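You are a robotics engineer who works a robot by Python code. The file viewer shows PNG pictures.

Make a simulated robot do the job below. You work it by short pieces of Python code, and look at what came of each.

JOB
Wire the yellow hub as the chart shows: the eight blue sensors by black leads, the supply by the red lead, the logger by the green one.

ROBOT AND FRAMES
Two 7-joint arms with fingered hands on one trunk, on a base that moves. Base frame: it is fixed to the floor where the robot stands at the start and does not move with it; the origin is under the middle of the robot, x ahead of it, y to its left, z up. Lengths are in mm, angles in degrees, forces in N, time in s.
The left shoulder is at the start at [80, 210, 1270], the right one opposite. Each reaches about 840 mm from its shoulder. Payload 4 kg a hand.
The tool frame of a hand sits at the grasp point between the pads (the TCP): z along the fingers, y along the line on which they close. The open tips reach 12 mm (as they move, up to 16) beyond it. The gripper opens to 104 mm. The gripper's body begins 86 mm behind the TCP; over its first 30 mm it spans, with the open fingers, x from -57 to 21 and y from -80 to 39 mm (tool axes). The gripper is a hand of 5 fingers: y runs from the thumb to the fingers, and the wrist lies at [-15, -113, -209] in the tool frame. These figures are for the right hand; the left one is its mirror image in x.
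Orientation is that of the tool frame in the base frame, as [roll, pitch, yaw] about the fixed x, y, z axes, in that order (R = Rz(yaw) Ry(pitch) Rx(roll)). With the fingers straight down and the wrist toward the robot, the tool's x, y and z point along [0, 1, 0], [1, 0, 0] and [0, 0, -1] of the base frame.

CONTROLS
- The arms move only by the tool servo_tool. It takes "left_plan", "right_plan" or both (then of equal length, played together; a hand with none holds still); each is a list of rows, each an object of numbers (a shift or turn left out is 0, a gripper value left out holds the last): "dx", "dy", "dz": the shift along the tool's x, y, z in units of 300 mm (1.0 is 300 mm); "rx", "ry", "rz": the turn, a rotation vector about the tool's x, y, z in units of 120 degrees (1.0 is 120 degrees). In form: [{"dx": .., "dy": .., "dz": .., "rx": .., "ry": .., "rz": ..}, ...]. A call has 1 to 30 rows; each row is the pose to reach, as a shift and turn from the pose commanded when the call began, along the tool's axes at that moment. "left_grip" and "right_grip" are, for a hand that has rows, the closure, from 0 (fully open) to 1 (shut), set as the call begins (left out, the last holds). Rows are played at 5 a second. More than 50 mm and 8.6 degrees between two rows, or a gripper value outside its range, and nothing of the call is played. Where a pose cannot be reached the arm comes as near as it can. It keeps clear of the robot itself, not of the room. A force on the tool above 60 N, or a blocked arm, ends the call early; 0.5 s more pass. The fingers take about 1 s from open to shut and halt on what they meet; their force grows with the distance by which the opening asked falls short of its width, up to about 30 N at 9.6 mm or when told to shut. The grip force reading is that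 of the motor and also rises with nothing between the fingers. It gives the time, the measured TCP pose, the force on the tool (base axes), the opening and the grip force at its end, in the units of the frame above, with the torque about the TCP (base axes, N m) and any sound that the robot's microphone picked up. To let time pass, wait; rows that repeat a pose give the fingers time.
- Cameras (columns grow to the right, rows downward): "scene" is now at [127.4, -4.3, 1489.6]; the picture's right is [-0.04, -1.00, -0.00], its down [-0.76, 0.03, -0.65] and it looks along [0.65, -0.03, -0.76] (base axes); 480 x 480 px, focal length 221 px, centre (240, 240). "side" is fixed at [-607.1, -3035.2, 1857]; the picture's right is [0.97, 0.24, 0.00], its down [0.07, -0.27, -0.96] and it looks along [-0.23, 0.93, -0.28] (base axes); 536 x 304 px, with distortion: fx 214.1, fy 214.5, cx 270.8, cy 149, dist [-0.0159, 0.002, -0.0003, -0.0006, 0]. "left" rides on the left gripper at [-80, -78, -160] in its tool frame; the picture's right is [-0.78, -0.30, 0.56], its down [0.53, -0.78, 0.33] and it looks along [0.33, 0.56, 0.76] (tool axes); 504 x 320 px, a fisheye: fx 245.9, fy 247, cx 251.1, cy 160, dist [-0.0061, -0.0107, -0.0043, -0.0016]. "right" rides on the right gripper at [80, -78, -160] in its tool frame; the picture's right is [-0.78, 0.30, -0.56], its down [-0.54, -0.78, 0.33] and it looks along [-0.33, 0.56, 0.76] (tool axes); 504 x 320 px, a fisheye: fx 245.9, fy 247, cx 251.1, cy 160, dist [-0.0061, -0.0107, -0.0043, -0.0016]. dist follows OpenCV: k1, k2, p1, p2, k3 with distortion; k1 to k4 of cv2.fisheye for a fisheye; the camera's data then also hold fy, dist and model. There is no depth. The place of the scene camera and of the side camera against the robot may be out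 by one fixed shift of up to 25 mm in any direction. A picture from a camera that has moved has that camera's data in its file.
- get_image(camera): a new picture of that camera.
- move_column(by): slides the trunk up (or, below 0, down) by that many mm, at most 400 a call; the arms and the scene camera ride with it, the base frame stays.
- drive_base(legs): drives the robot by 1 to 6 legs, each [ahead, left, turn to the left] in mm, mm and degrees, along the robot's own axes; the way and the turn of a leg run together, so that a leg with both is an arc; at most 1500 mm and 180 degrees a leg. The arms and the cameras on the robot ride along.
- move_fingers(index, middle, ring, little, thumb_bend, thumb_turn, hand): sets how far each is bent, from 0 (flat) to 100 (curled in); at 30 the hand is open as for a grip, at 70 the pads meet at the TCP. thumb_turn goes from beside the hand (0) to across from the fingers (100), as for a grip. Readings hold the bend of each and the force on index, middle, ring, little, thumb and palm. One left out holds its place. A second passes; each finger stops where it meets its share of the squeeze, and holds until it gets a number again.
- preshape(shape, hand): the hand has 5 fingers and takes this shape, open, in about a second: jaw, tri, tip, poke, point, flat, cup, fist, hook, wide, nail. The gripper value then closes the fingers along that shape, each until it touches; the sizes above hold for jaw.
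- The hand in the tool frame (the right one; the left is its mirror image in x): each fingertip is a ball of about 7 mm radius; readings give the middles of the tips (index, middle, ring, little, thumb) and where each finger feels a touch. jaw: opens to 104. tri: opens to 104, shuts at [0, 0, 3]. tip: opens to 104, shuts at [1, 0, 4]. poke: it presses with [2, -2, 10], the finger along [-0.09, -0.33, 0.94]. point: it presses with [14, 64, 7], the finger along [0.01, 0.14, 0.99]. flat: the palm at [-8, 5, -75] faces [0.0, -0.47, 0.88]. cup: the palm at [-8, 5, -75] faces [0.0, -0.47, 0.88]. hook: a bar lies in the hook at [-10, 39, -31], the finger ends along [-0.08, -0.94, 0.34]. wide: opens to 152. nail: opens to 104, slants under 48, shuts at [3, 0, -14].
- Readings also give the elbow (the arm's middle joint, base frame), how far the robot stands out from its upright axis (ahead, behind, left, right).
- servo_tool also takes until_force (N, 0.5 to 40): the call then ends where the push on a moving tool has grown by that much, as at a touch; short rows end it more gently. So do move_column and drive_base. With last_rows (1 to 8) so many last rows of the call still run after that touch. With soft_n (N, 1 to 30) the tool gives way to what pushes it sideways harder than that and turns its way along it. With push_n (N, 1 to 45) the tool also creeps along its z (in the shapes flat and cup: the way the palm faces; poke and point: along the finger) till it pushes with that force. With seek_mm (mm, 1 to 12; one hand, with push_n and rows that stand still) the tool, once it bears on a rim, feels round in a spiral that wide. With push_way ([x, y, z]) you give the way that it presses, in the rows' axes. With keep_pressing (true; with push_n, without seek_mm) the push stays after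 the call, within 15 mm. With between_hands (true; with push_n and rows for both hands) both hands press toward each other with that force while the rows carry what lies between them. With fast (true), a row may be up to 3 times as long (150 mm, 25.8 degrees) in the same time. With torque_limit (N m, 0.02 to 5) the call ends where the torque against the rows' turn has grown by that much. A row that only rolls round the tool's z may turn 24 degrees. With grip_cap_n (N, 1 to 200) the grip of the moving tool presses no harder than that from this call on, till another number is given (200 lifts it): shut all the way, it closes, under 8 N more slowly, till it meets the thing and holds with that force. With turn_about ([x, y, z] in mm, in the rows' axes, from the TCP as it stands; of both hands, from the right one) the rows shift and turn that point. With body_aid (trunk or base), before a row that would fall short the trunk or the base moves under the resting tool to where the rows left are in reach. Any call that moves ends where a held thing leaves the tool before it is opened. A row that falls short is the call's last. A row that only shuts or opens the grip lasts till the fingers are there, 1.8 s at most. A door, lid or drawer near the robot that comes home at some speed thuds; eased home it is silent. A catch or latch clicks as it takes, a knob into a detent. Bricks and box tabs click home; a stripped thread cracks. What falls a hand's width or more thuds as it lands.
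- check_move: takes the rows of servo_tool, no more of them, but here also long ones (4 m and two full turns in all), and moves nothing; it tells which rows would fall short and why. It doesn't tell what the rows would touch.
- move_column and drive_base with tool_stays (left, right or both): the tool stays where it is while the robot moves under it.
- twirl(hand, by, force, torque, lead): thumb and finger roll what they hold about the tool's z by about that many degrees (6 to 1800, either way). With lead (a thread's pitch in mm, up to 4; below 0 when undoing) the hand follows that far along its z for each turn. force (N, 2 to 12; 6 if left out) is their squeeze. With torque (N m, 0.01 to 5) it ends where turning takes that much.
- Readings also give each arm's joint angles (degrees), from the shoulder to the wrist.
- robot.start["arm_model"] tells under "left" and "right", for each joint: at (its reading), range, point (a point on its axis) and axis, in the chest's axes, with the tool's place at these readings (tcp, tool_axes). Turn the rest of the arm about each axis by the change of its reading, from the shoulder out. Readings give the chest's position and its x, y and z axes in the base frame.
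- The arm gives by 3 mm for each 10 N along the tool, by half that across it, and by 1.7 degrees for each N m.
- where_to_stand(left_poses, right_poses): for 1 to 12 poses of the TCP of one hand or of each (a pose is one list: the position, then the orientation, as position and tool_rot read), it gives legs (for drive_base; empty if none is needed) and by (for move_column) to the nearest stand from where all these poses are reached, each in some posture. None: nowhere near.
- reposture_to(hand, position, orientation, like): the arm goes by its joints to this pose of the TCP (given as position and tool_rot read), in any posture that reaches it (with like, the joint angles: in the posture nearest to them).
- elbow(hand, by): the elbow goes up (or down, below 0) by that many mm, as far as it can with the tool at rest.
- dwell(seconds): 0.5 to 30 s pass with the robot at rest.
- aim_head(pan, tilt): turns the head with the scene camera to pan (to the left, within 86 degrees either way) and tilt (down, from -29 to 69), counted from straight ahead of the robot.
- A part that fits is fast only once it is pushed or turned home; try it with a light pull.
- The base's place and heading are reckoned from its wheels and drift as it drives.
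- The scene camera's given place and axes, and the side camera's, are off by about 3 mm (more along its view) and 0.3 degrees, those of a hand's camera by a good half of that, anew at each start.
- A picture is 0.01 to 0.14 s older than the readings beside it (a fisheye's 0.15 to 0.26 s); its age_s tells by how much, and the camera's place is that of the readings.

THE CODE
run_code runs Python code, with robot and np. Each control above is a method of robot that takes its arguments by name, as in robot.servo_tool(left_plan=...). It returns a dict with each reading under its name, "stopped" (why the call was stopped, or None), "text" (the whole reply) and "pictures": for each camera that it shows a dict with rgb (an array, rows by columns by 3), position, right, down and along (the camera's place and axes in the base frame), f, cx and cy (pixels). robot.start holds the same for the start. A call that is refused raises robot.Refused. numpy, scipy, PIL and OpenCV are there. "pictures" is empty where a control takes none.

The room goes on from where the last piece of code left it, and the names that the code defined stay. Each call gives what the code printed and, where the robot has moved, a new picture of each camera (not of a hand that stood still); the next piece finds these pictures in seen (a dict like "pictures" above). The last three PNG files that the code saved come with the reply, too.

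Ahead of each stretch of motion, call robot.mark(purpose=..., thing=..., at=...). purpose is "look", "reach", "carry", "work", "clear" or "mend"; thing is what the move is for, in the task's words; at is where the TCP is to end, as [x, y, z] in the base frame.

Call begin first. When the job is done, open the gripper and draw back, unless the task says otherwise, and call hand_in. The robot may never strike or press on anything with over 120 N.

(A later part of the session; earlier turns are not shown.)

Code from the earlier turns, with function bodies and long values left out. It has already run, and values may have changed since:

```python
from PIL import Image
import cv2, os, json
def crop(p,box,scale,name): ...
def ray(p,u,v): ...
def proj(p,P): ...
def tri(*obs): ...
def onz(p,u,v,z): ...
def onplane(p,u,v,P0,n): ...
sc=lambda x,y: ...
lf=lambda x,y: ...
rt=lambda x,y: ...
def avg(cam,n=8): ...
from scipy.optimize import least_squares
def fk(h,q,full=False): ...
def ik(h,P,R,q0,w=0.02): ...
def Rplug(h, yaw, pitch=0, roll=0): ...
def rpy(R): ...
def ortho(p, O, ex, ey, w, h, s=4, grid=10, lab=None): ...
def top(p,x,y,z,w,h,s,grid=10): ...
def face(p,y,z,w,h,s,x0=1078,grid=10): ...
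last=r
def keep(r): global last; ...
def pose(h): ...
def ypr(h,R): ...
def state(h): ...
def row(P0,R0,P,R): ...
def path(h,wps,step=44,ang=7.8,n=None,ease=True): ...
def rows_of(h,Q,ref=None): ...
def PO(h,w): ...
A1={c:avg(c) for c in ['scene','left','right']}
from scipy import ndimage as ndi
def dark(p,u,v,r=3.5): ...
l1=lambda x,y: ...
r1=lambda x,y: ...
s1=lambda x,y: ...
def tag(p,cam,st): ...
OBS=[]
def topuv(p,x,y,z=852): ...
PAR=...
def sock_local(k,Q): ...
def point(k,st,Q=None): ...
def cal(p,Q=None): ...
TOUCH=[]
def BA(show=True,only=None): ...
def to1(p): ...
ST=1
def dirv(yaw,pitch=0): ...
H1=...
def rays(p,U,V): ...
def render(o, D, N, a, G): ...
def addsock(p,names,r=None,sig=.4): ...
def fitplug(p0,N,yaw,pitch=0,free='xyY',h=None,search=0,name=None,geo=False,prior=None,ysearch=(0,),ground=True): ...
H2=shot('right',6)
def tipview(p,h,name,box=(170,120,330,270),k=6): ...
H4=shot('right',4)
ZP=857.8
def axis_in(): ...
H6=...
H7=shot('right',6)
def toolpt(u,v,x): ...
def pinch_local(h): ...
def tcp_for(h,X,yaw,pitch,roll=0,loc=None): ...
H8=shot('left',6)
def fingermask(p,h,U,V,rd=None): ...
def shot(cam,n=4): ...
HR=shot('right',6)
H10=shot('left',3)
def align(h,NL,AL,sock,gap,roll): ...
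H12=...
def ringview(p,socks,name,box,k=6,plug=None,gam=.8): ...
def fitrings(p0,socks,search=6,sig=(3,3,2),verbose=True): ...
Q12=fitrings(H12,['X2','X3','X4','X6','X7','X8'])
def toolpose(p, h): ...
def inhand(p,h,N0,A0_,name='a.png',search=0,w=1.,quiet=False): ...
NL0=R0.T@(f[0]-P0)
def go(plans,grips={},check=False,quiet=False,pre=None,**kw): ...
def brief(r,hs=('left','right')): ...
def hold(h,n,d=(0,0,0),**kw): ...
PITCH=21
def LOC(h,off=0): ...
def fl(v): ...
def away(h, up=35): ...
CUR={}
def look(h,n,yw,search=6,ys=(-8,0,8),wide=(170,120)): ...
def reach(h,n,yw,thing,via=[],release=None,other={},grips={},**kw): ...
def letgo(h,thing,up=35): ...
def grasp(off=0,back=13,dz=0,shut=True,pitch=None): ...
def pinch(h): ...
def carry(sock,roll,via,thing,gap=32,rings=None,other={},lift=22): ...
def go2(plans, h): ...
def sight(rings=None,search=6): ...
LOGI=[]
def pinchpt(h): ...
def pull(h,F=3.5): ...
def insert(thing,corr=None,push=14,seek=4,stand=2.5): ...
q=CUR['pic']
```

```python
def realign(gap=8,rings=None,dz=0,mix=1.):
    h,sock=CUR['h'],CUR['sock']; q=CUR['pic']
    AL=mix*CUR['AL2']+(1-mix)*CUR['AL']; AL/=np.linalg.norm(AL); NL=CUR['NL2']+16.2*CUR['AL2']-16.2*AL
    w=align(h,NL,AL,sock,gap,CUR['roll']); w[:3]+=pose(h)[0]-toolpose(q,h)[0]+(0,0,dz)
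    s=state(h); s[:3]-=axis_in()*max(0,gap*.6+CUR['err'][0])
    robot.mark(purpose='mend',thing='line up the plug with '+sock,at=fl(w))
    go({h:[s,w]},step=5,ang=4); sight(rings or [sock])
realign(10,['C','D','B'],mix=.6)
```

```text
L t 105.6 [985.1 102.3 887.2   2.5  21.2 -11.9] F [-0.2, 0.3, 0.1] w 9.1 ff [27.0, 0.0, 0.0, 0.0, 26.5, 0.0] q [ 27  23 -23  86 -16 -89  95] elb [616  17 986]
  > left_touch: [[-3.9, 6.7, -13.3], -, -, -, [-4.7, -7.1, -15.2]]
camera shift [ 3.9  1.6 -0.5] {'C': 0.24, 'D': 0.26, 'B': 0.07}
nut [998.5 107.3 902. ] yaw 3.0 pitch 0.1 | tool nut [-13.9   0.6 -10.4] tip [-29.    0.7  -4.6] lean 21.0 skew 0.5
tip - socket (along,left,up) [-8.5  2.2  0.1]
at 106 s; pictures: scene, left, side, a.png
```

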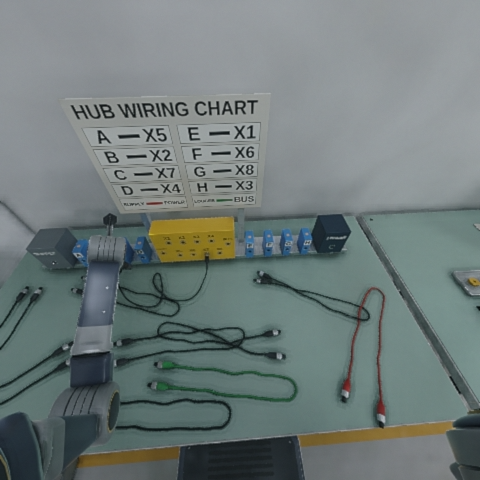

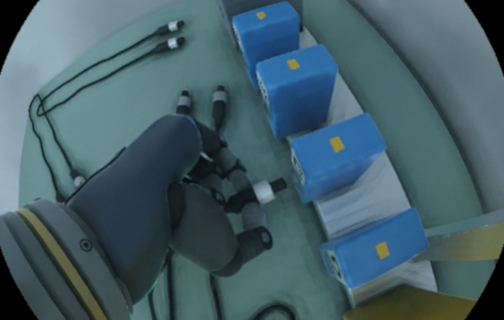

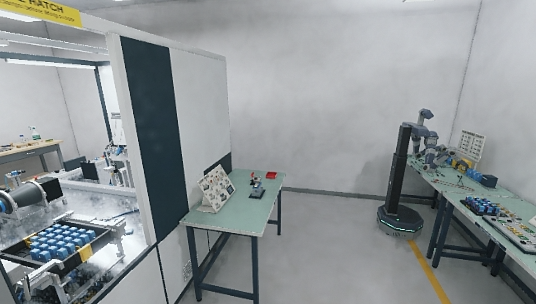

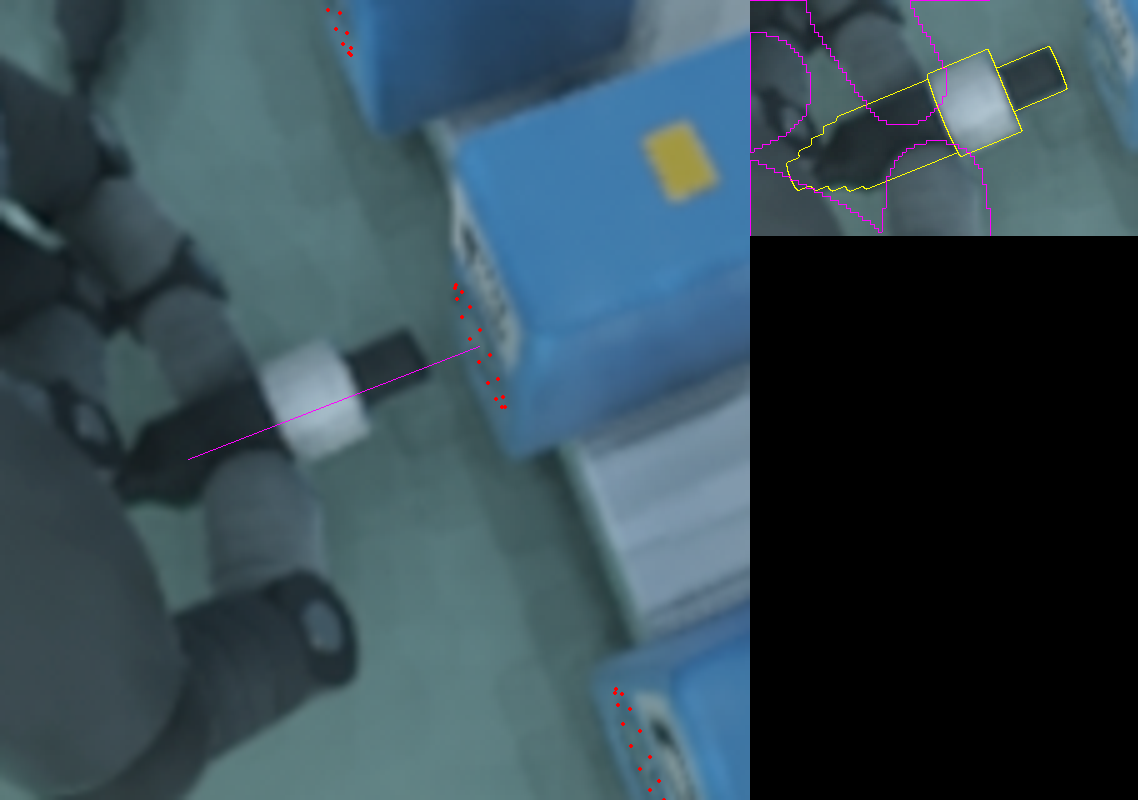

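```python
PAR['led']=np.array([18.,0,48.])
_point=point
def point(k,st,Q=None):
    Q=Q or PAR
    if k[0]=='l' and len(k)==2:
        a=np.radians(Q['plane'][1]+(Q['s%d'%st][2] if st!=1 else 0)); l=Q['led']
        return _point(k[1],st,Q)+np.array([l[0]*np.cos(a)-l[1]*np.sin(a),l[0]*np.sin(a)+l[1]*np.cos(a),l[2]])
    return _point(k,st,Q)
def leds(p,tol=12):
    q=cal(p); I=p['rgb'].astype(float); f=(I[...,0]-I[...,2])/(I.sum(2)+30); out=[]
    for k in 'ABCDEFGH':
        X=point('l'+k,p['st']); d=X-q['position']
        if d@q['along']<.55*np.linalg.norm(d): continue
        u,v=proj(q,X); s=q['f']/np.linalg.norm(d); r=int(tol*s+3)
        if not(r<u<I.shape[1]-r-1 and 5<v<I.shape[0]-6): continue
        u0,v0=int(u)-r,max(0,int(v)-r); w=f[v0:int(v)+r+1,u0:int(u)+r+1]
        if np.median(w)>-.08 or w.max()<.08: continue
        lab,n=ndi.label(w>.0)
        c=[(np.hypot(*(np.array(ndi.center_of_mass(lab==i))[::-1]+(u0,v0)-(u,v))),i) for i in range(1,n+1) if w[lab==i].max()>.08]
        if not c: continue
        m=lab==min(c)[1]
        if m[0].any() or m[-1].any() or m[:,0].any() or m[:,-1].any(): continue
        m2=ndi.binary_dilation(m,iterations=2); edge=ndi.binary_dilation(m2)&~m2
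        if np.percentile(w[edge],90)>-.08: continue
        wt=np.clip(w-np.median(w[edge])-.04,0,None)*m2; cy,cx=ndi.center_of_mass(wt); out.append(('l'+k,cx+u0,cy+v0))
    return out
PICS=[A1['left'],A1['right'],H1,H2,H4,H6,H7,H8,H10,HR]
HC=dict(CUR['pic']); HC['position']=HC['position']-HC['dshift']; PICS.append(HC)
for p in PICS:
    o=leds(p); print(p['cam'],[k for k,u,v in o],end='; ')
    for k,u,v in o: OBS.append((p,k,u,v,.35))
for k in('X2','X3','X4'): OBS.append((H12,k,*proj(cal(Q12),point(k,1)),.4))
for k in('X6','X7','X8'): OBS.append((H12,k,*proj(cal(Q12),point(k,1)),.8))
from scipy.sparse import lil_matrix
def BA(show=True,only=None,ps=0.9):
    ks=[k for k in PAR if only is None or k in only]; ix=np.cumsum([0]+[len(PAR[k]) for k in ks])
    un=lambda x:{**PAR,**{k:x[ix[i]:ix[i+1]] for i,k in enumerate(ks)}}
    G={}
    for o in OBS: G.setdefault(id(o[0]),[]).append(o)
    info={}
    def f(x):
        Q=un(x); pc={}; r=[]
        for g in G.values():
            p=g[0][0]; q=cal(p,Q)
            for o in g:
                if (o[1],p['st']) not in pc: pc[o[1],p['st']]=point(o[1],p['st'],Q)
            X=np.array([pc[o[1],p['st']] for o in g]); s=np.array([o[4] for o in g])[:,None]; uv=proj(q,X)
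            e=((uv-np.array([o[2:4] for o in g]))/s).ravel()
            J=np.stack([((proj(q,X-d*.1)-uv)/s).ravel()*10 for d in np.eye(3)],1)
            t=-np.linalg.solve(J.T@J+np.eye(3)/ps**2,J.T@e); r+=[e+J@t,t/ps]; info[id(p)]=(t,np.sqrt(np.mean(((e+J@t).reshape(-1,2)*s)**2)))
        for k,st,X,s in TOUCH: r.append((point(k,st,Q)-X)/s)
        r+=[Q['c_left']/[1.5,1.5,2,.2,.2,.2],Q['c_right']/[1.5,1.5,2,.2,.2,.2],Q['c_scene']/[2,2,4,.3,.3,.3],Q['shift']/14,Q['dz']/4]
        r+=[Q[k]/[40,40,2] for k in Q if k[0]=='s' and k[1:].isdigit()]
        return np.concatenate(r)
    s=least_squares(f,np.concatenate([PAR[k] for k in ks]),loss='soft_l1',f_scale=1.5)
    PAR.update({k:np.array(v) for k,v in un(s.x).items()}); f(s.x)
    sd=un(np.sqrt(np.diag(np.linalg.pinv(s.jac.T@s.jac))))
    if show:
        for k in ks:
            if k[0]!='n': print(k,np.round(PAR[k],2).tolist(),'+-',np.round(sd[k],2).tolist())
        print([(g[0][0]['cam'][0],len(g),np.round(info[i][0],1).tolist(),round(float(info[i][1]),2)) for i,g in G.items()])
BA()
```

```text
left []; right ['lG']; right ['lE', 'lF', 'lG', 'lH']; right ['lE', 'lF', 'lG', 'lH']; right ['lE', 'lF', 'lG', 'lH']; right ['lE', 'lF', 'lG', 'lH']; right ['lE', 'lF', 'lG', 'lH']; left []; left []; right []; left ['lA', 'lB', 'lC', 'lD']; c_left [1.8, 0.84, 3.24, -0.4, 0.05, 0.03] +- [0.9, 0.83, 1.01, 0.13, 0.11, 0.09]
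c_right [-0.33, -0.45, -0.97, -0.05, 0.25, 0.19] +- [0.83, 0.78, 1.0, 0.1, 0.09, 0.08]
c_scene [0.07, 0.04, 1.14, -0.04, -0.11, 0.23] +- [1.98, 1.99, 3.99, 0.17, 0.18, 0.11]
shift [8.39, -3.68, -13.78] +- [3.71, 3.3, 4.04]
s0 [5.15, -1.46, -0.08] +- [1.73, 1.21, 0.18]
plane [1027.81, 1.42] +- [0.77, 0.09]
znut [858.02] +- [0.4]
pan [-131.37, 903.24, 61.88, 173.47, 42.79, 62.63] +- [0.7, 1.0, 0.17, 0.42, 0.18, 0.36]
POWER [103.92, 918.12] +- [0.75, 1.32]
BUS [-103.79, 948.38] +- [0.41, 0.99]
SUP [449.3, 903.56] +- [1.98, 2.15]
LOG [-448.38, 903.6] +- [0.94, 1.47]
dz [0.33, 0.31, 0.24] +- [0.43, 0.57, 1.6]
hub [74.68, 53.44] +- [0.59, 0.53]
led [23.21, -0.1, 45.19] +- [0.31, 0.21, 0.35]
[('l', 16, [0.0, 0.0, 0.3], 0.22), ('s', 24, [-0.1, -0.5, 0.0], 0.22), ('r', 11, [-2.0, 0.1, -0.7], 0.35), ('l', 9, [-0.7, -0.6, -1.3], 0.28), ('r', 7, [0.6, 0.2, 0.7], 0.35), ('s', 20, [0.1, 0.4, -0.1], 0.16), ('r', 12, [0.4, 0.9, -0.2], 0.08), ('r', 10, [-0.6, 0.1, 0.0], 0.09), ('r', 8, [0.2, 0.1, 0.2], 0.06), ('r', 8, [-0.4, -0.7, 0.5], 0.12), ('r', 11, [1.0, 0.2, -0.1], 0.07), ('l', 5, [0.4, 0.5, 0.4], 0.08), ('r', 4, [0.4, -1.0, -0.2], 0.12), ('l', 4, [0.1, 0.8, -1.0], 0.44), ('l', 6, [0.0, -0.7, 0.3], 0.14)]
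at 106 s; pictures: none, as the robot has not moved
```

```python
def leds(p,tol=12):
    q=cal(p); I=p['rgb'].astype(float); f=(I[...,0]-I[...,2])/(I.sum(2)+30); out=[]
    for k in 'ABCDEFGH':
        X=point('l'+k,p['st']); d=X-q['position']
        if d@q['along']<.5*np.linalg.norm(d): continue
        u,v=proj(q,X); s=q['f']/np.linalg.norm(d); r=int(tol*s+3)
        if not(r<u<I.shape[1]-r-1 and 5<v<I.shape[0]-6): continue
        u0,v0=int(u)-r,max(0,int(v)-r); w=f[v0:int(v)+r+1,u0:int(u)+r+1]; bg=np.percentile(w,25)
        if bg>-.12: continue
        lab,n=ndi.label(w>bg+.14); c=[]
        for i in range(1,n+1):
            m=lab==i
            if m[0].any() or m[-1].any() or m[:,0].any() or m[:,-1].any() or w[m].max()<max(bg+.2,-.05) or m.sum()>110*s*s+8: continue
            m2=ndi.binary_dilation(m,iterations=2); edge=ndi.binary_dilation(m2)&~m2
            if np.percentile(w[edge],90)>-.1: continue
            wt=np.clip(w-np.median(w[edge])-.04,0,None)*m2; cy,cx=ndi.center_of_mass(wt); c.append((np.hypot(cx+u0-u,cy+v0-v),cx+u0,cy+v0))
        if c: out.append(('l'+k,*min(c)[1:]))
    return out
def fitpts(p,obs,sig=(3,3,1.5)):
    q=cal(p); X=np.array([point(o[0],p['st']) for o in obs]); uv=np.array([o[1:3] for o in obs])
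    s=least_squares(lambda t:np.r_[((proj(q,X-t)-uv)/.25).ravel(),t/np.array(sig)],np.zeros(3),loss='soft_l1')
    print('camera shift',s.x,[o[0] for o in obs],'rms px %.2f'%(np.sqrt(np.mean(s.fun[:-3]**2))*.25))
    r=dict(p); r['position']=p['position']+s.x; r['dshift']=s.x; return r
def sight(rings=None,search=6,p=None,sig=(3,3,1.5)):
    h,sock=CUR['h'],CUR['sock']; p=p or shot(h,6); CUR['raw']=p
    o=leds(p,tol=search+6) if sock[0]!='X' and sock not in('BUS','POWER') else []
    q=fitpts(p,o,sig) if len(o)>=2 or (len(o)==1 and sock in('SUP','LOG')) else fitrings(p,rings or [sock],search=search,sig=sig)
    NL,AL=inhand(q,h,CUR['NL'],CUR['AL'],name='b.png'); P,R=toolpose(q,h); ax=axis_in(); ey=np.cross([0,0,1],ax)
    e=P+R@(NL+16.2*AL)-point(sock,ST); CUR.update(err=np.array([e@ax,e@ey,e[2]]),pic=q,NL2=NL,AL2=AL)
    print('tip - socket (along,left,up)',CUR['err'])
    uv=proj(cal(q),np.array([point(sock,ST),P])).mean(0); b=(int(uv[0]-65),max(0,int(uv[1]-65)),int(uv[0]+65),int(uv[1]+65))
    ringview(q,[sock]+[s for s in (rings or []) if s!=sock],'a.png',b,k=5)
    a=Image.open('a.png');c=Image.open('b.png'); W=Image.new('RGB',(a.width+c.width,max(a.height,c.height))); W.paste(a,(0,0)); W.paste(c,(a.width,0)); W.save('a.png'); os.remove('b.png')
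sight(['C'],p=HC)
print(point('C',1))
f=fitplug(H10,(790,-491.3,ZP),-116,h='left'); P0,R0=toolpose(H10,'left'); print(R0.T@(f[0]-P0),NL0)
```

```text
camera shift [ 0.2  0.8 -1.2] ['lA', 'lB', 'lC', 'lD'] rms px 0.44
nut [996.8 105.3 901.5] yaw 3.1 pitch -0.2 | tool nut [-15.6  -0.8  -9.7] tip [-30.7  -0.6  -3.9] lean 21.2 skew 0.7
tip - socket (along,left,up) [-9.3  2.5 -1.7]
[1022.3  103.9  903.2]
[-17.2  -1.9  -8.9] [-15.5  -0.4  -9.6]
at 106 s; pictures: a.png
```

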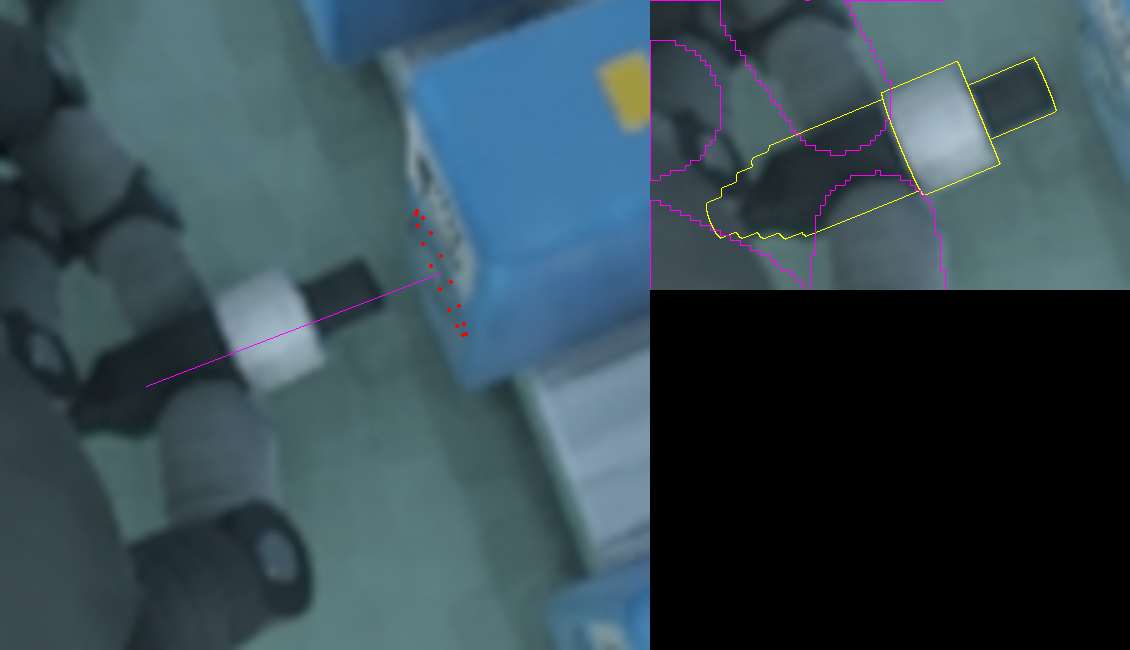

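```python
q=cal(CUR['pic'])
for k,u,v in leds(HC): print(k,np.round(np.array([u,v])-proj(q,point(k,1)),2).tolist(),end='; ')
h='left'; ax=axis_in(); ey=np.cross([0,0,1],ax); e=CUR['err']; c=-e[1]*ey-np.array([0,0,e[2]]); L=-e[0]
robot.mark(purpose='work',thing='plug into sensor C',at=fl(pose(h)[0]+c+ax*(L+10)))
P1=pinchpt(h)
r=hold(h,1,d=[c+ax*s for s in [2,L-4]+list(L-2+1.5*np.arange(11))],until_force=4)
print('depth',(pinchpt(h)-P1)@ax-L)
sight(['C'])
```

```text
lA [0.83, -0.01]; lB [0.49, -0.2]; lC [-0.13, -0.17]; lD [-0.59, 0.46]; L t 107.9 [996.1 100.9 888.9   2.8  21.2 -11.7] F [-1.6, 0.9, 1.2] w 9.1 ff [26.9, 0.0, 0.1, 0.0, 26.1, 0.0] q [ 26  25 -23  84 -16 -88  96] elb [629  16 992]
  > left_touch: [[-4.0, 6.2, -14.5], -, -, -, [-4.1, -7.5, -15.6]]
  > stopped in row 9 (left hand): the force on the tool changed by as much as was asked; the commanded pose now lies on the row's line, as far along as the tool got
depth 1.6922237214599747
camera shift [ 2.3  0.  -2.2] ['lA', 'lB', 'lC', 'lD'] rms px 0.45
nut [1008.1  102.8  902.2] yaw 4.4 pitch -3.0 | tool nut [-14.3  -0.4  -9.7] tip [-29.1   0.2  -3.2] lean 23.8 skew 2.5
tip - socket (along,left,up) [ 1.9  0.1 -1.8]
at 108 s; pictures: scene, left, side, a.png
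```

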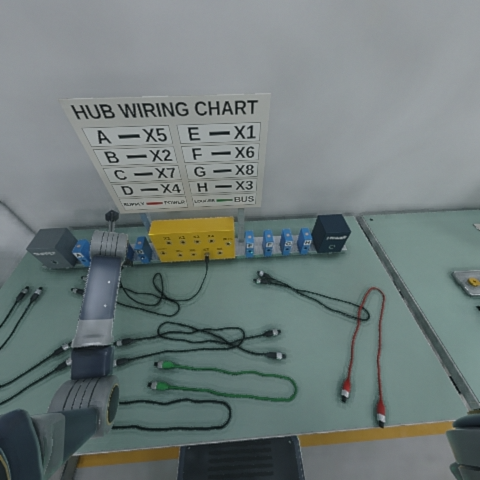

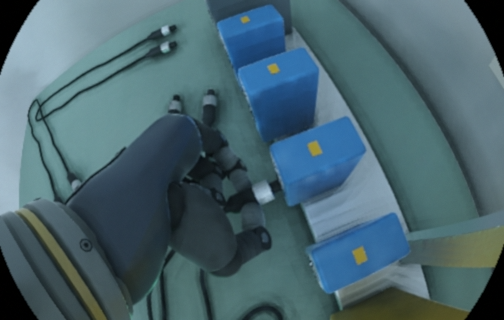

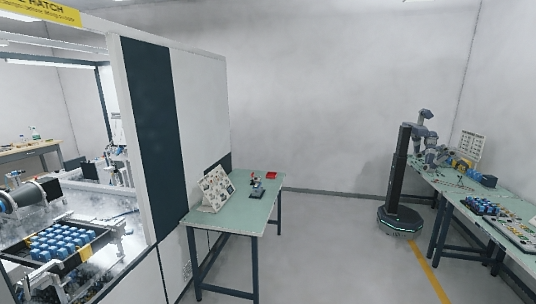

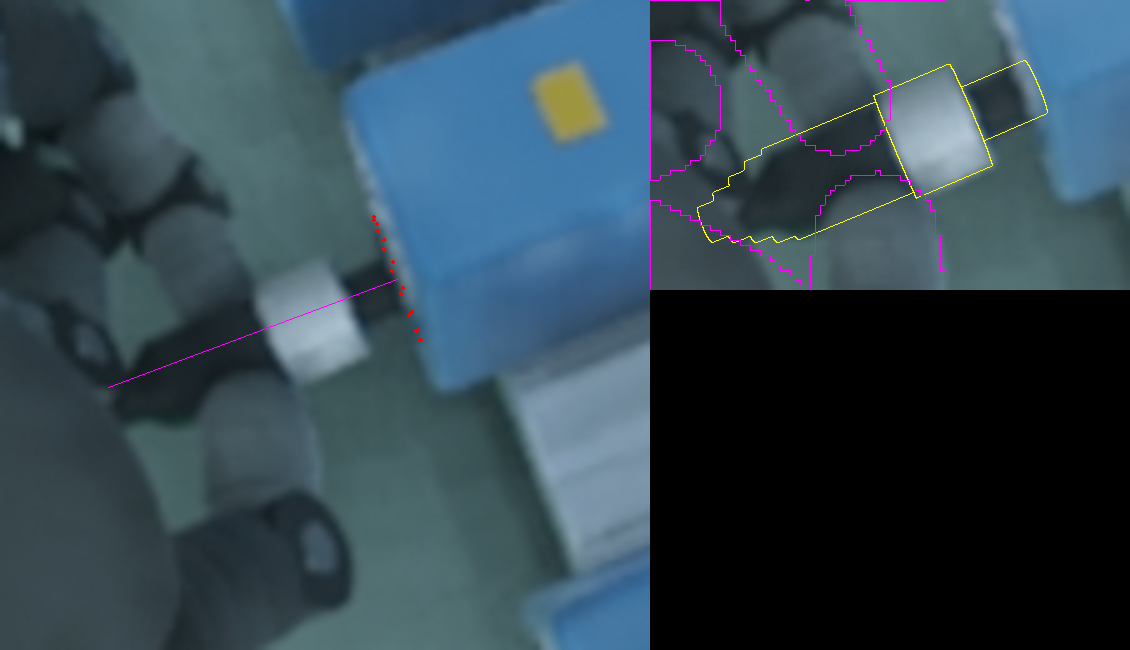

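```python
r=hold(h,8,d=[ey*.3+np.array([0,0,.8])],push_n=12,way=ax)
print('depth',(pinchpt(h)-P1)@ax-L)
```

```text
L t 109.7 [1000.9  101.1  888.5    2.8   20.9  -12. ] F [-9.9, 1.0, 0.8] w 9.3 ff [27.7, 0.1, 0.1, 0.1, 26.4, 0.0] q [ 26  26 -23  82 -16 -88  96] elb [637  18 994]
  > left_mean force: [-7.74, 0.61, 0.17]
  > left_touch: [[-4.4, 7.1, -15.0], -, -, -, [-3.2, -7.9, -16.1]]
depth 6.566144753303432
at 110 s; pictures: scene, left, side
```

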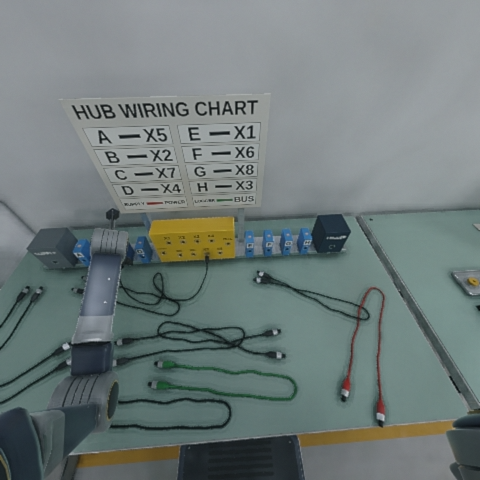

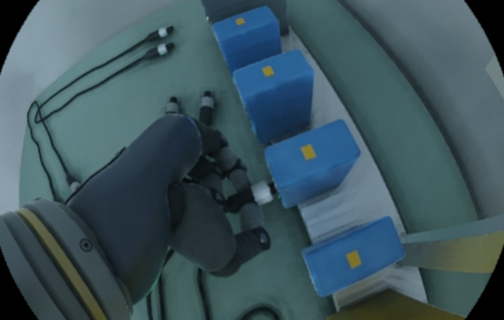

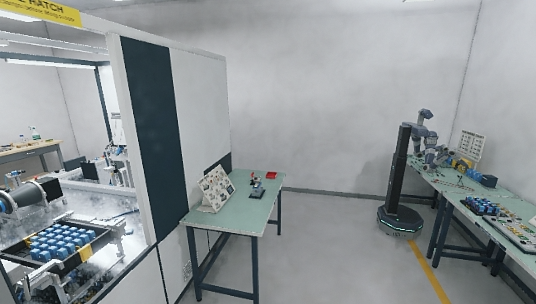

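```python
def snapped(r): return any('snap' in l or 'click' in l for l in r['text'].split('\n') if l.startswith('heard'))
r=hold(h,6,push_n=18,way=ax)
print('depth',(pinchpt(h)-P1)@ax-L)
if snapped(r): pull(h)
def closeup(h):
    p=shot(h,3); uv=proj(cal(p),toolpose(p,h)[0]); crop(p,(int(uv[0]-65),int(uv[1]-65),int(uv[0]+65),int(uv[1]+45)),4,'a.png')
closeup(h)
S3=shot('scene',4); top(cal(S3),850,-130,ZP,1200,560,1.15,50).save('b.png')
```

```text
L t 111.2 [1006.3  102.3  889.5    2.7   21.1  -12. ] F [-15.6, 0.4, 1.1] w 9.7 ff [28.0, 0.0, 0.0, 0.0, 27.3, 0.0] q [ 25  28 -22  81 -15 -88  96] elb [638  19 999]
  > left_mean force: [-12.33, 0.95, 0.83]
  > left_touch: [[-3.6, 6.9, -14.6], -, -, -, [-1.5, -7.9, -16.7]]
  > heard: snap
depth 11.945441810406706
L t 112.1 [1004.9  101.7  889.7    2.4   21.   -11.9] F [-4.1, 1.4, 1.6] w 9.5 ff [28.1, 0.1, 0.0, 0.0, 26.1, 0.0] q [ 25  27 -22  82 -15 -88  96] elb [636  20 996]
  > left_mean force: [-4.71, 2.29, 1.45]
  > left_touch: [[-4.5, 7.6, -15.5], -, -, -, [-3.1, -8.0, -16.2]]
pull -4.7 N, gave 1.4 mm of 7.0
at 112 s; pictures: scene, left, side, a.png, b.png
```

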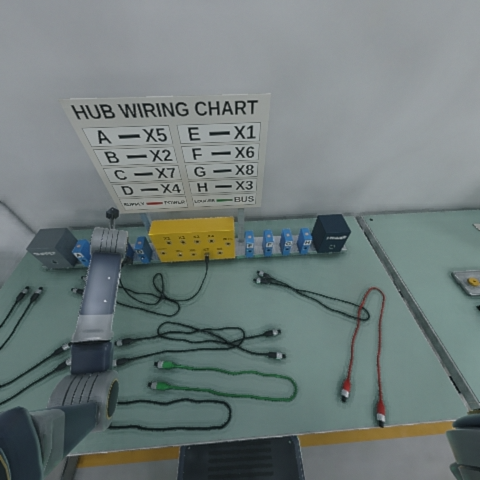

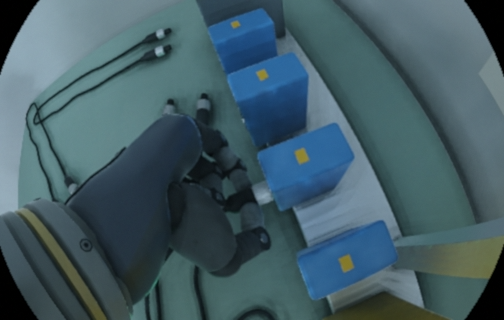

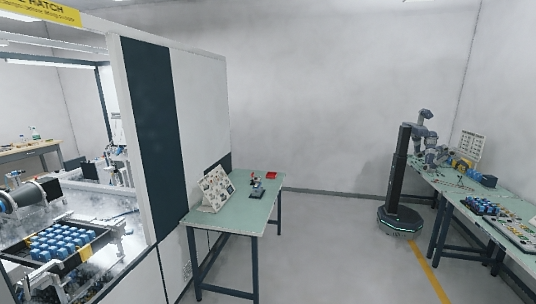

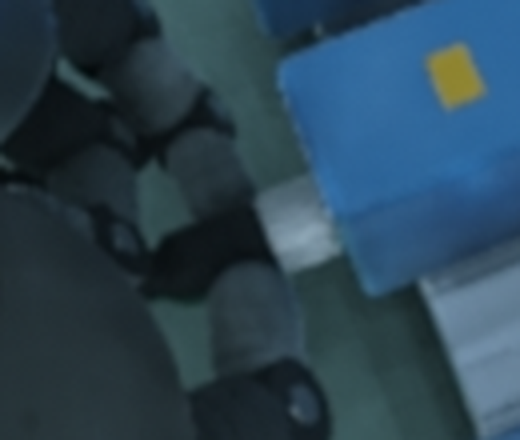

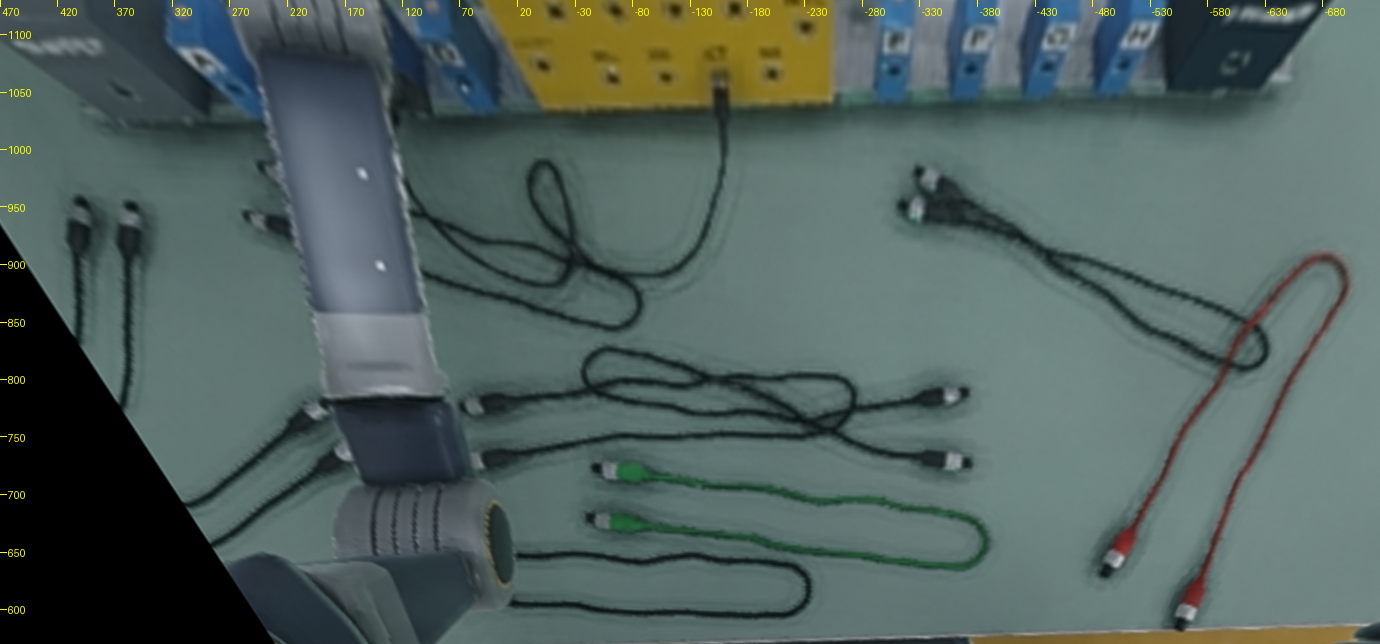

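```python
def pull(h,F=3.5):
    ax=axis_in(); f0=np.array(last[h+'_ft_force'])@ax; d=float(np.clip((F-f0)/1.62,1.5,13)); Pc=pinchpt(h)
    r=hold(h,5,d=[-ax*d*.4,-ax*d*.8,-ax*d]); f=np.array(r[h+'_mean force'])@ax
    print('pull %.1f N, gave %.1f mm of %.1f'%(f,(Pc-pinchpt(h))@ax,d)); return f
f=pull('left')
b=fitplug(S3,(948,-326,ZP),85); print(b)
if f>1.5:
    reach('right',(948,-326),85,'plug of a black lead (for hub port X8)',via=[(860,-480,990,82,15,0)],release='left',other={'left':[(880,120,980,-20,18,-5),(760,170,1060,-60,10,0)]})
```

```text
L t 113.2 [1003.9  101.1  890.4    2.    20.9  -11.8] F [3.3, 0.6, -0.3] w 8.9 ff [28.0, 0.0, 0.1, 0.0, 26.5, 0.1] q [ 26  26 -23  83 -16 -88  95] elb [633  19 993]
  > left_mean force: [3.42, 1.02, -0.43]
  > left_touch: [[-3.9, 6.9, -13.8], -, -, -, [-5.1, -8.5, -15.9]]
pull 3.4 N, gave 1.0 mm of 4.7
(array([ 949.5, -327.1,  857.8]), 83.44955506270745, 0.0)
R t 117.4 [ 946.4 -343.9  887.3   84.8   21.     0.4] F [0.7, 0.3, -0.3] w 22.2 ff [0.1, 0.0, 0.0, 0.0, 0.0, 0.1] q [ 49  12 -64 101  14 -65  30] elb [ 556 -513  973]
L t 117.4 [ 756.5  168.6 1057.6  -59.5   10.5    0. ] F [0.1, -0.7, -0.4] w 23.6 ff [0.1, 0.0, 0.0, 0.1, 0.1, 0.0] q [  84   24  -23  130   38 -115    2] elb [534  65 990]
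plug (array([ 953.2, -326. ,  857.8]), 101.23806504918034, 0.0)
at 117 s; pictures: scene, right, left, side, a.png
```

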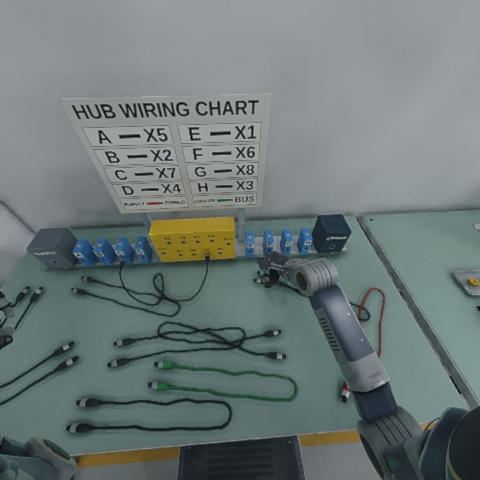

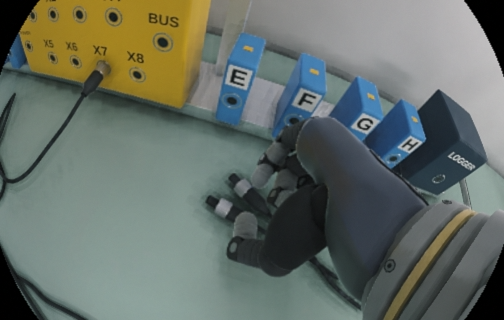

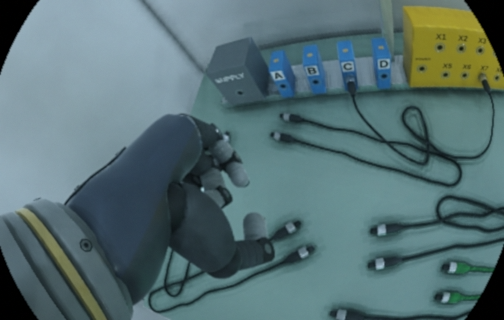

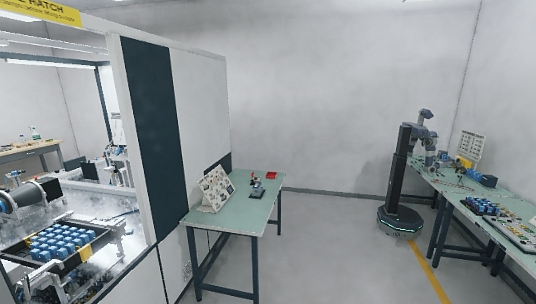

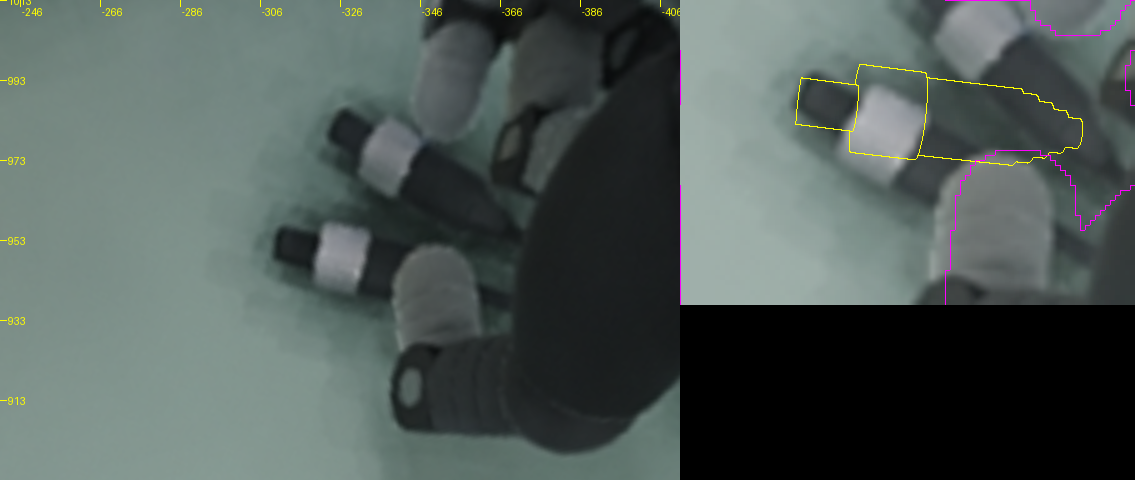

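```python
_fitplug=fitplug; _fm=fingermask; NEARM=[None]
def fingermask(p,h,U,V,rd=None):
    m=_fm(p,h,U,V,rd)
    if NEARM[0] is not None:
        N,a,r=NEARM[0]; D=rays(p,U,V); d=np.min([np.linalg.norm(np.cross(D,N+s*a-p['position']),axis=-1) for s in np.arange(-26,13,3.)],0); m=m|(d>r)
    return m
def look(h,n,yw,search=6,ys=(-8,0,8),wide=(170,120),near=None,p=None):
    p=p or shot(h,4); n=np.r_[n[:2],ZP]
    NEARM[0]=None if near is None else (n,dirv(yw),near)
    f=fitplug(p,n,yw,h=h,search=search,ysearch=ys,prior=lambda n_,y,pt:2e-3*((y-yw)/8)**2)
    NEARM[0]=(f[0],dirv(f[1]),near or 14)
    f=fitplug(p,f[0],f[1],h=h,name='a.png'); NEARM[0]=None; print('plug',f)
    im=top(cal(p),round(f[0][0]/10)*10,round(f[0][1]/10)*10,ZP,*wide,4,20); a=Image.open('a.png'); W=Image.new('RGB',(im.width+a.width,max(im.height,a.height))); W.paste(im,(0,0)); W.paste(a,(im.width,0)); W.save('a.png')
    CUR.update(h=h,n=f[0],yw=f[1],pic=p)
def sweep(dist=28,turn=6,b0=2):
    h,n,yw,p=CUR['h'],CUR['n'],CUR['yw'],CUR['pic']; s=-1 if h=='right' else 1
    e=pose(h)[0]-toolpose(p,h)[0]; e[2]*=.5; th=dirv(yw-s*90)
    def wp(sh,back,z,roll,dy,off): X=n-back*dirv(yw)+e+th*sh; X[2]=z+e[2]; return tcp_for(h,X,yw-s*dy,PITCH,s*roll,loc=LOC(h,off))
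    W=[wp(0,b0,880,13,0,5),wp(0,b0,863,14,0,5),wp(dist*.42,(b0+13)/2,862,11,turn*.4,5),wp(dist,13,859,0,turn,5)]
    r=go({h:W},step=9,ang=4.5)
    look(h,n+th*(dist+2),yw-s*turn,search=6)
look('right',(948.7,-326.3),78,search=0,near=12,p=CUR['pic'])
sweep()
```

```text
plug (array([ 948.7, -326.4,  857.8]), 79.29339351445243, 0.0)
R t 120.1 [ 915.1 -334.1  845.8   85.4   20.5   -0.6] F [0.9, 0.7, 2.9] w 23.2 ff [1.1, 1.9, 0.1, 0.0, 0.0, 0.1] q [ 49  -4 -56 101   7 -58  16] elb [ 500 -448  972]
  > right_touch: [[1.8, 13.7, -13.0], [-10.1, 10.2, -23.7], -, -, -]
plug (array([ 917.2, -327.4,  857.8]), 104.40451704214549, 0.0)
at 120 s; pictures: scene, right, side, a.png
```

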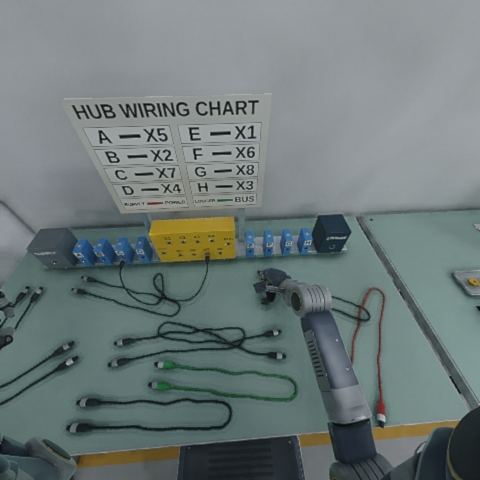

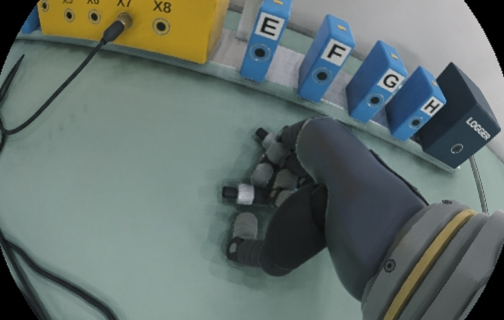

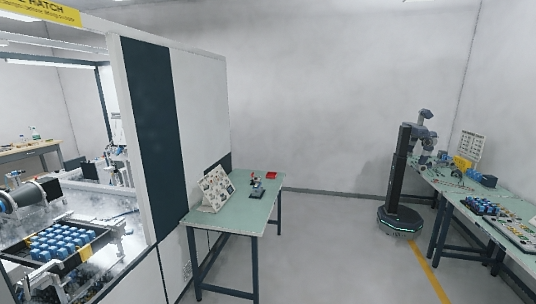

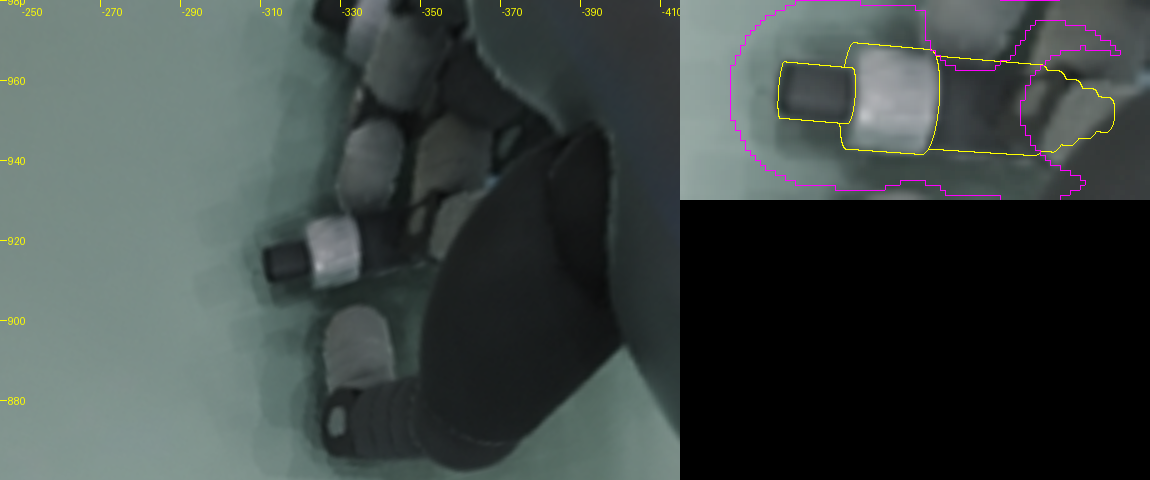

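```python
def grasp(off=0,back=14,dz=0,shut=True,pitch=None,rise=18):
    h,n,yw,p=CUR['h'],CUR['n'],CUR['yw'],CUR['pic']; pitch=pitch or PITCH
    e=pose(h)[0]-toolpose(p,h)[0]; e[2]*=.5
    X=n-back*dirv(yw)+e; X[2]=857.4+e[2]+dz
    w=tcp_for(h,X,yw,pitch,loc=LOC(h,off)); w1=w+np.r_[0,0,rise,0,0,0]
    if rise<10: w1=(w+state(h))/2+np.r_[0,0,rise,0,0,0]
    r=go({h:[w1,w]},step=16)
    if r['stopped'] or r[h+'_ft_force'][2]>8 or not shut: print('not shut'); closeup(h); return False
    return pinch(h,back)
def pinch(h,back=14):
    r=hold(h,7,grip=1.0,grip_cap_n=5,push_n=3,way=(0,0,-1))
    p=shot(h,3); P,R=toolpose(p,h); s=1 if h=='right' else -1; CUR['gpic']=p
    yw=state(h)[3]; N=P+R@LOC(h)+back*dirv(yw); N[2]+=ZP-857.2
    NEARM[0]=(N,dirv(yw),15); f=fitplug(p,N,yw,h=h,name='c.png',search=3); NEARM[0]=None
    CUR['NL'],CUR['AL']=R.T@(f[0]-P),R.T@dirv(f[1]); CUR['h']=h
    print('in hand: nut',CUR['NL'],'skew %.1f'%(f[1]-yw))
    ff=r[h+'_finger forces']; return min(ff[0],ff[4])>2.5 and r[h+'_width']>7
if grasp(rise=3):
    carry('X8',19,[(915,-290,925,60,21,8)],'plug of the black lead to hub port X8',rings=['X8','X4','X3','BUS'],gap=28)
```

```text
R t 123.9 [ 921.5 -338.9  844.6  104.9   21.5   -0.1] F [-0.1, 0.1, 1.0] w 22.8 ff [0.2, 0.0, 0.0, 0.0, 0.4, 0.1] q [ 48   8 -54  93  31 -63  -5] elb [ 542 -493  971]
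  > right_touch: [-, -, -, -, [-1.8, -21.2, -7.5]]
R t 125.9 [ 921.1 -338.6  844.4  104.8   21.5   -0.1] F [-0.3, 0.0, 2.6] w 10.4 ff [5.6, 0.0, 0.1, 0.0, 7.2, 0.0] q [ 49   8 -54  93  31 -63  -5] elb [ 540 -495  972]
  > right_mean force: [-0.15, -0.21, 3.04]
  > right_touch: [[4.3, 6.1, -14.4], -, -, -, [0.9, -10.6, -12.3]]
in hand: nut [17.   1.1 -9.3] skew -8.7
R t 131.7 [ 974.3 -204.8  887.8   10.3   24.1   18.8] F [0.5, -0.3, -1.7] w 8.3 ff [15.3, 0.0, 0.0, 0.1, 15.2, 0.0] q [-17  39 -40  70  -4 -99 141] elb [ 706 -419 1028]
  > right_touch: [[3.0, 7.2, -13.7], -, -, -, [1.2, -8.3, -15.4]]
camera shift [ 0.5 -0.2 -0.1] {'X8': 0.79, 'X4': 0.85, 'X3': 0.84, 'BUS': 0.81}
nut [ 985.8 -206.6  900.1] yaw 13.5 pitch -8.0 | tool nut [14.7 -0.5 -8.2] tip [28.3 -0.6  0.5] lean 32.6 skew -0.6
tip - socket (along,left,up) [-28.2   4.1  -5.7]
at 132 s; pictures: scene, right, side, c.png, a.png
```

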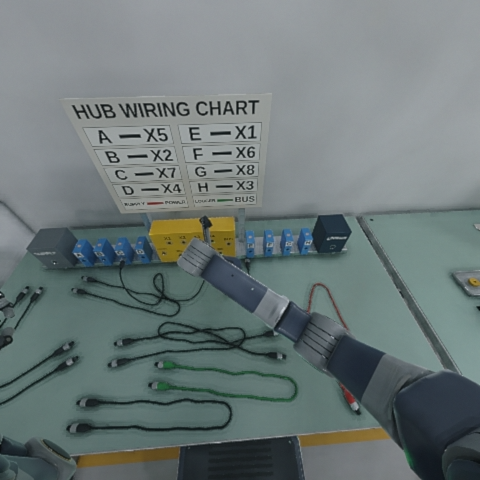

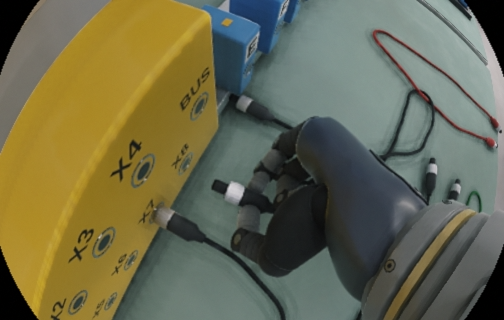

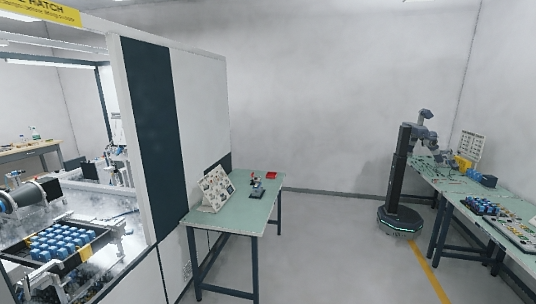

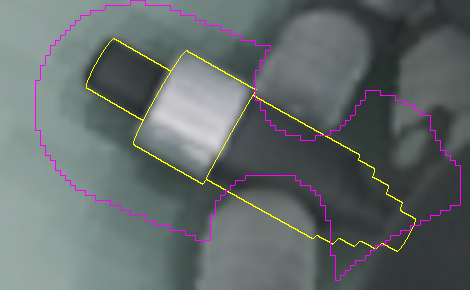

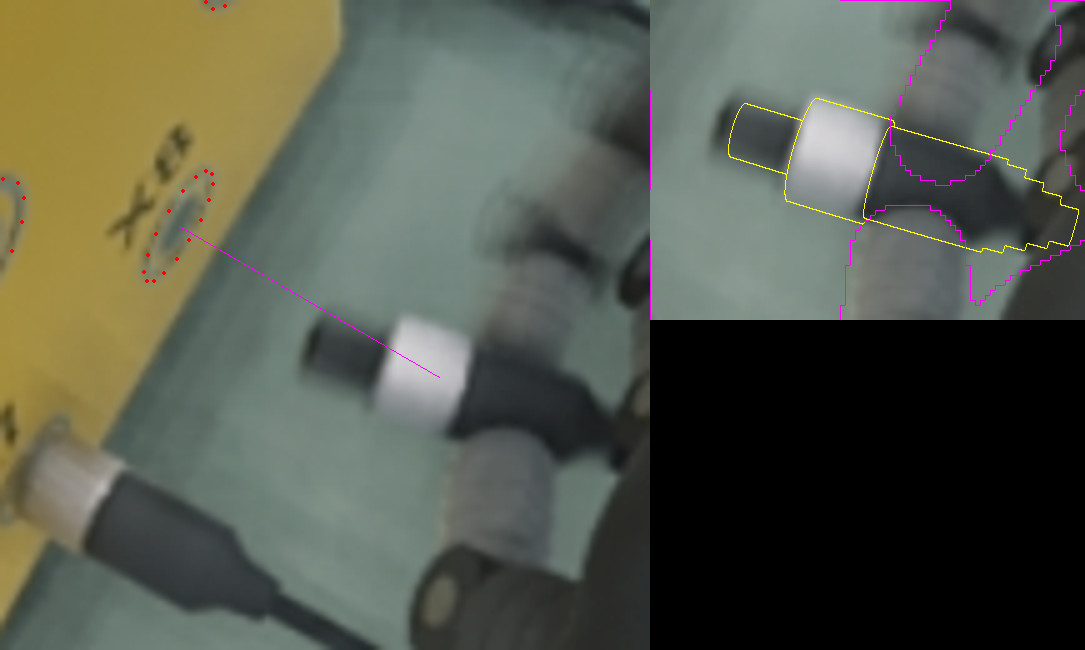

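```python
def inhand(p,h,N0,A0_,name='a.png',search=0,w=1.,quiet=False):
    P,R=toolpose(p,h); p=dict(p); p['rd']={**p['rd'],h+'_position':P,h+'_tool_rot':rpy(R)}
    N=P+R@N0; a=R@A0_; yw=np.degrees(np.arctan2(a[1],a[0])); pt=np.degrees(np.arcsin(a[2])); C=N-13*a
    def prior(n,y,pp):
        ax=dirv(y,pp); d=(C-n); d=d-(d@ax)*ax; dl=R.T@d
        return w*2e-3*((dl[1]/2.5)**2+(dl[2]/.7)**2+(dl[0]/.7)**2)
    n,y,pp=fitplug(p,N,yw,pt,free='xyzYP',h=h,ground=False,prior=prior,search=search)
    NEARM[0]=(n,dirv(y,pp),13); n,y,pp=fitplug(p,n,y,pp,free='xyzYP',h=h,name=name,ground=False,prior=prior); NEARM[0]=None
    NL=R.T@(n-P); AL=R.T@dirv(y,pp); s=1 if h=='right' else -1
    if not quiet: print('nut',n,'yaw %.1f pitch %.1f'%(y,pp),'| tool nut',NL,'tip',NL+AL*16.2,'lean %.1f skew %.1f'%(np.degrees(np.arcsin(AL[2])),np.degrees(np.arctan2(AL[1],s*AL[0]))))
    return NL,AL
sight(['X8','X4','X3','BUS'])
S3=shot('scene',4); top(cal(S3),820,-400,ZP,640,520,1.9,40).save('b.png')
top(cal(CUR['pic']),830,-430,ZP,560,500,2,40).save('c.png')
```

```text
camera shift [0.1 0.1 0. ] {'X8': 0.77, 'X4': 0.84, 'X3': 0.82, 'BUS': 0.8}
nut [ 987.5 -207.2  902.2] yaw 7.1 pitch 1.2 | tool nut [17.1  0.1 -9.4] tip [32.1  0.8 -3.4] lean 21.8 skew 2.8
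tip - socket (along,left,up) [-26.1   1.7  -1. ]
at 133 s; pictures: a.png, b.png, c.png
```

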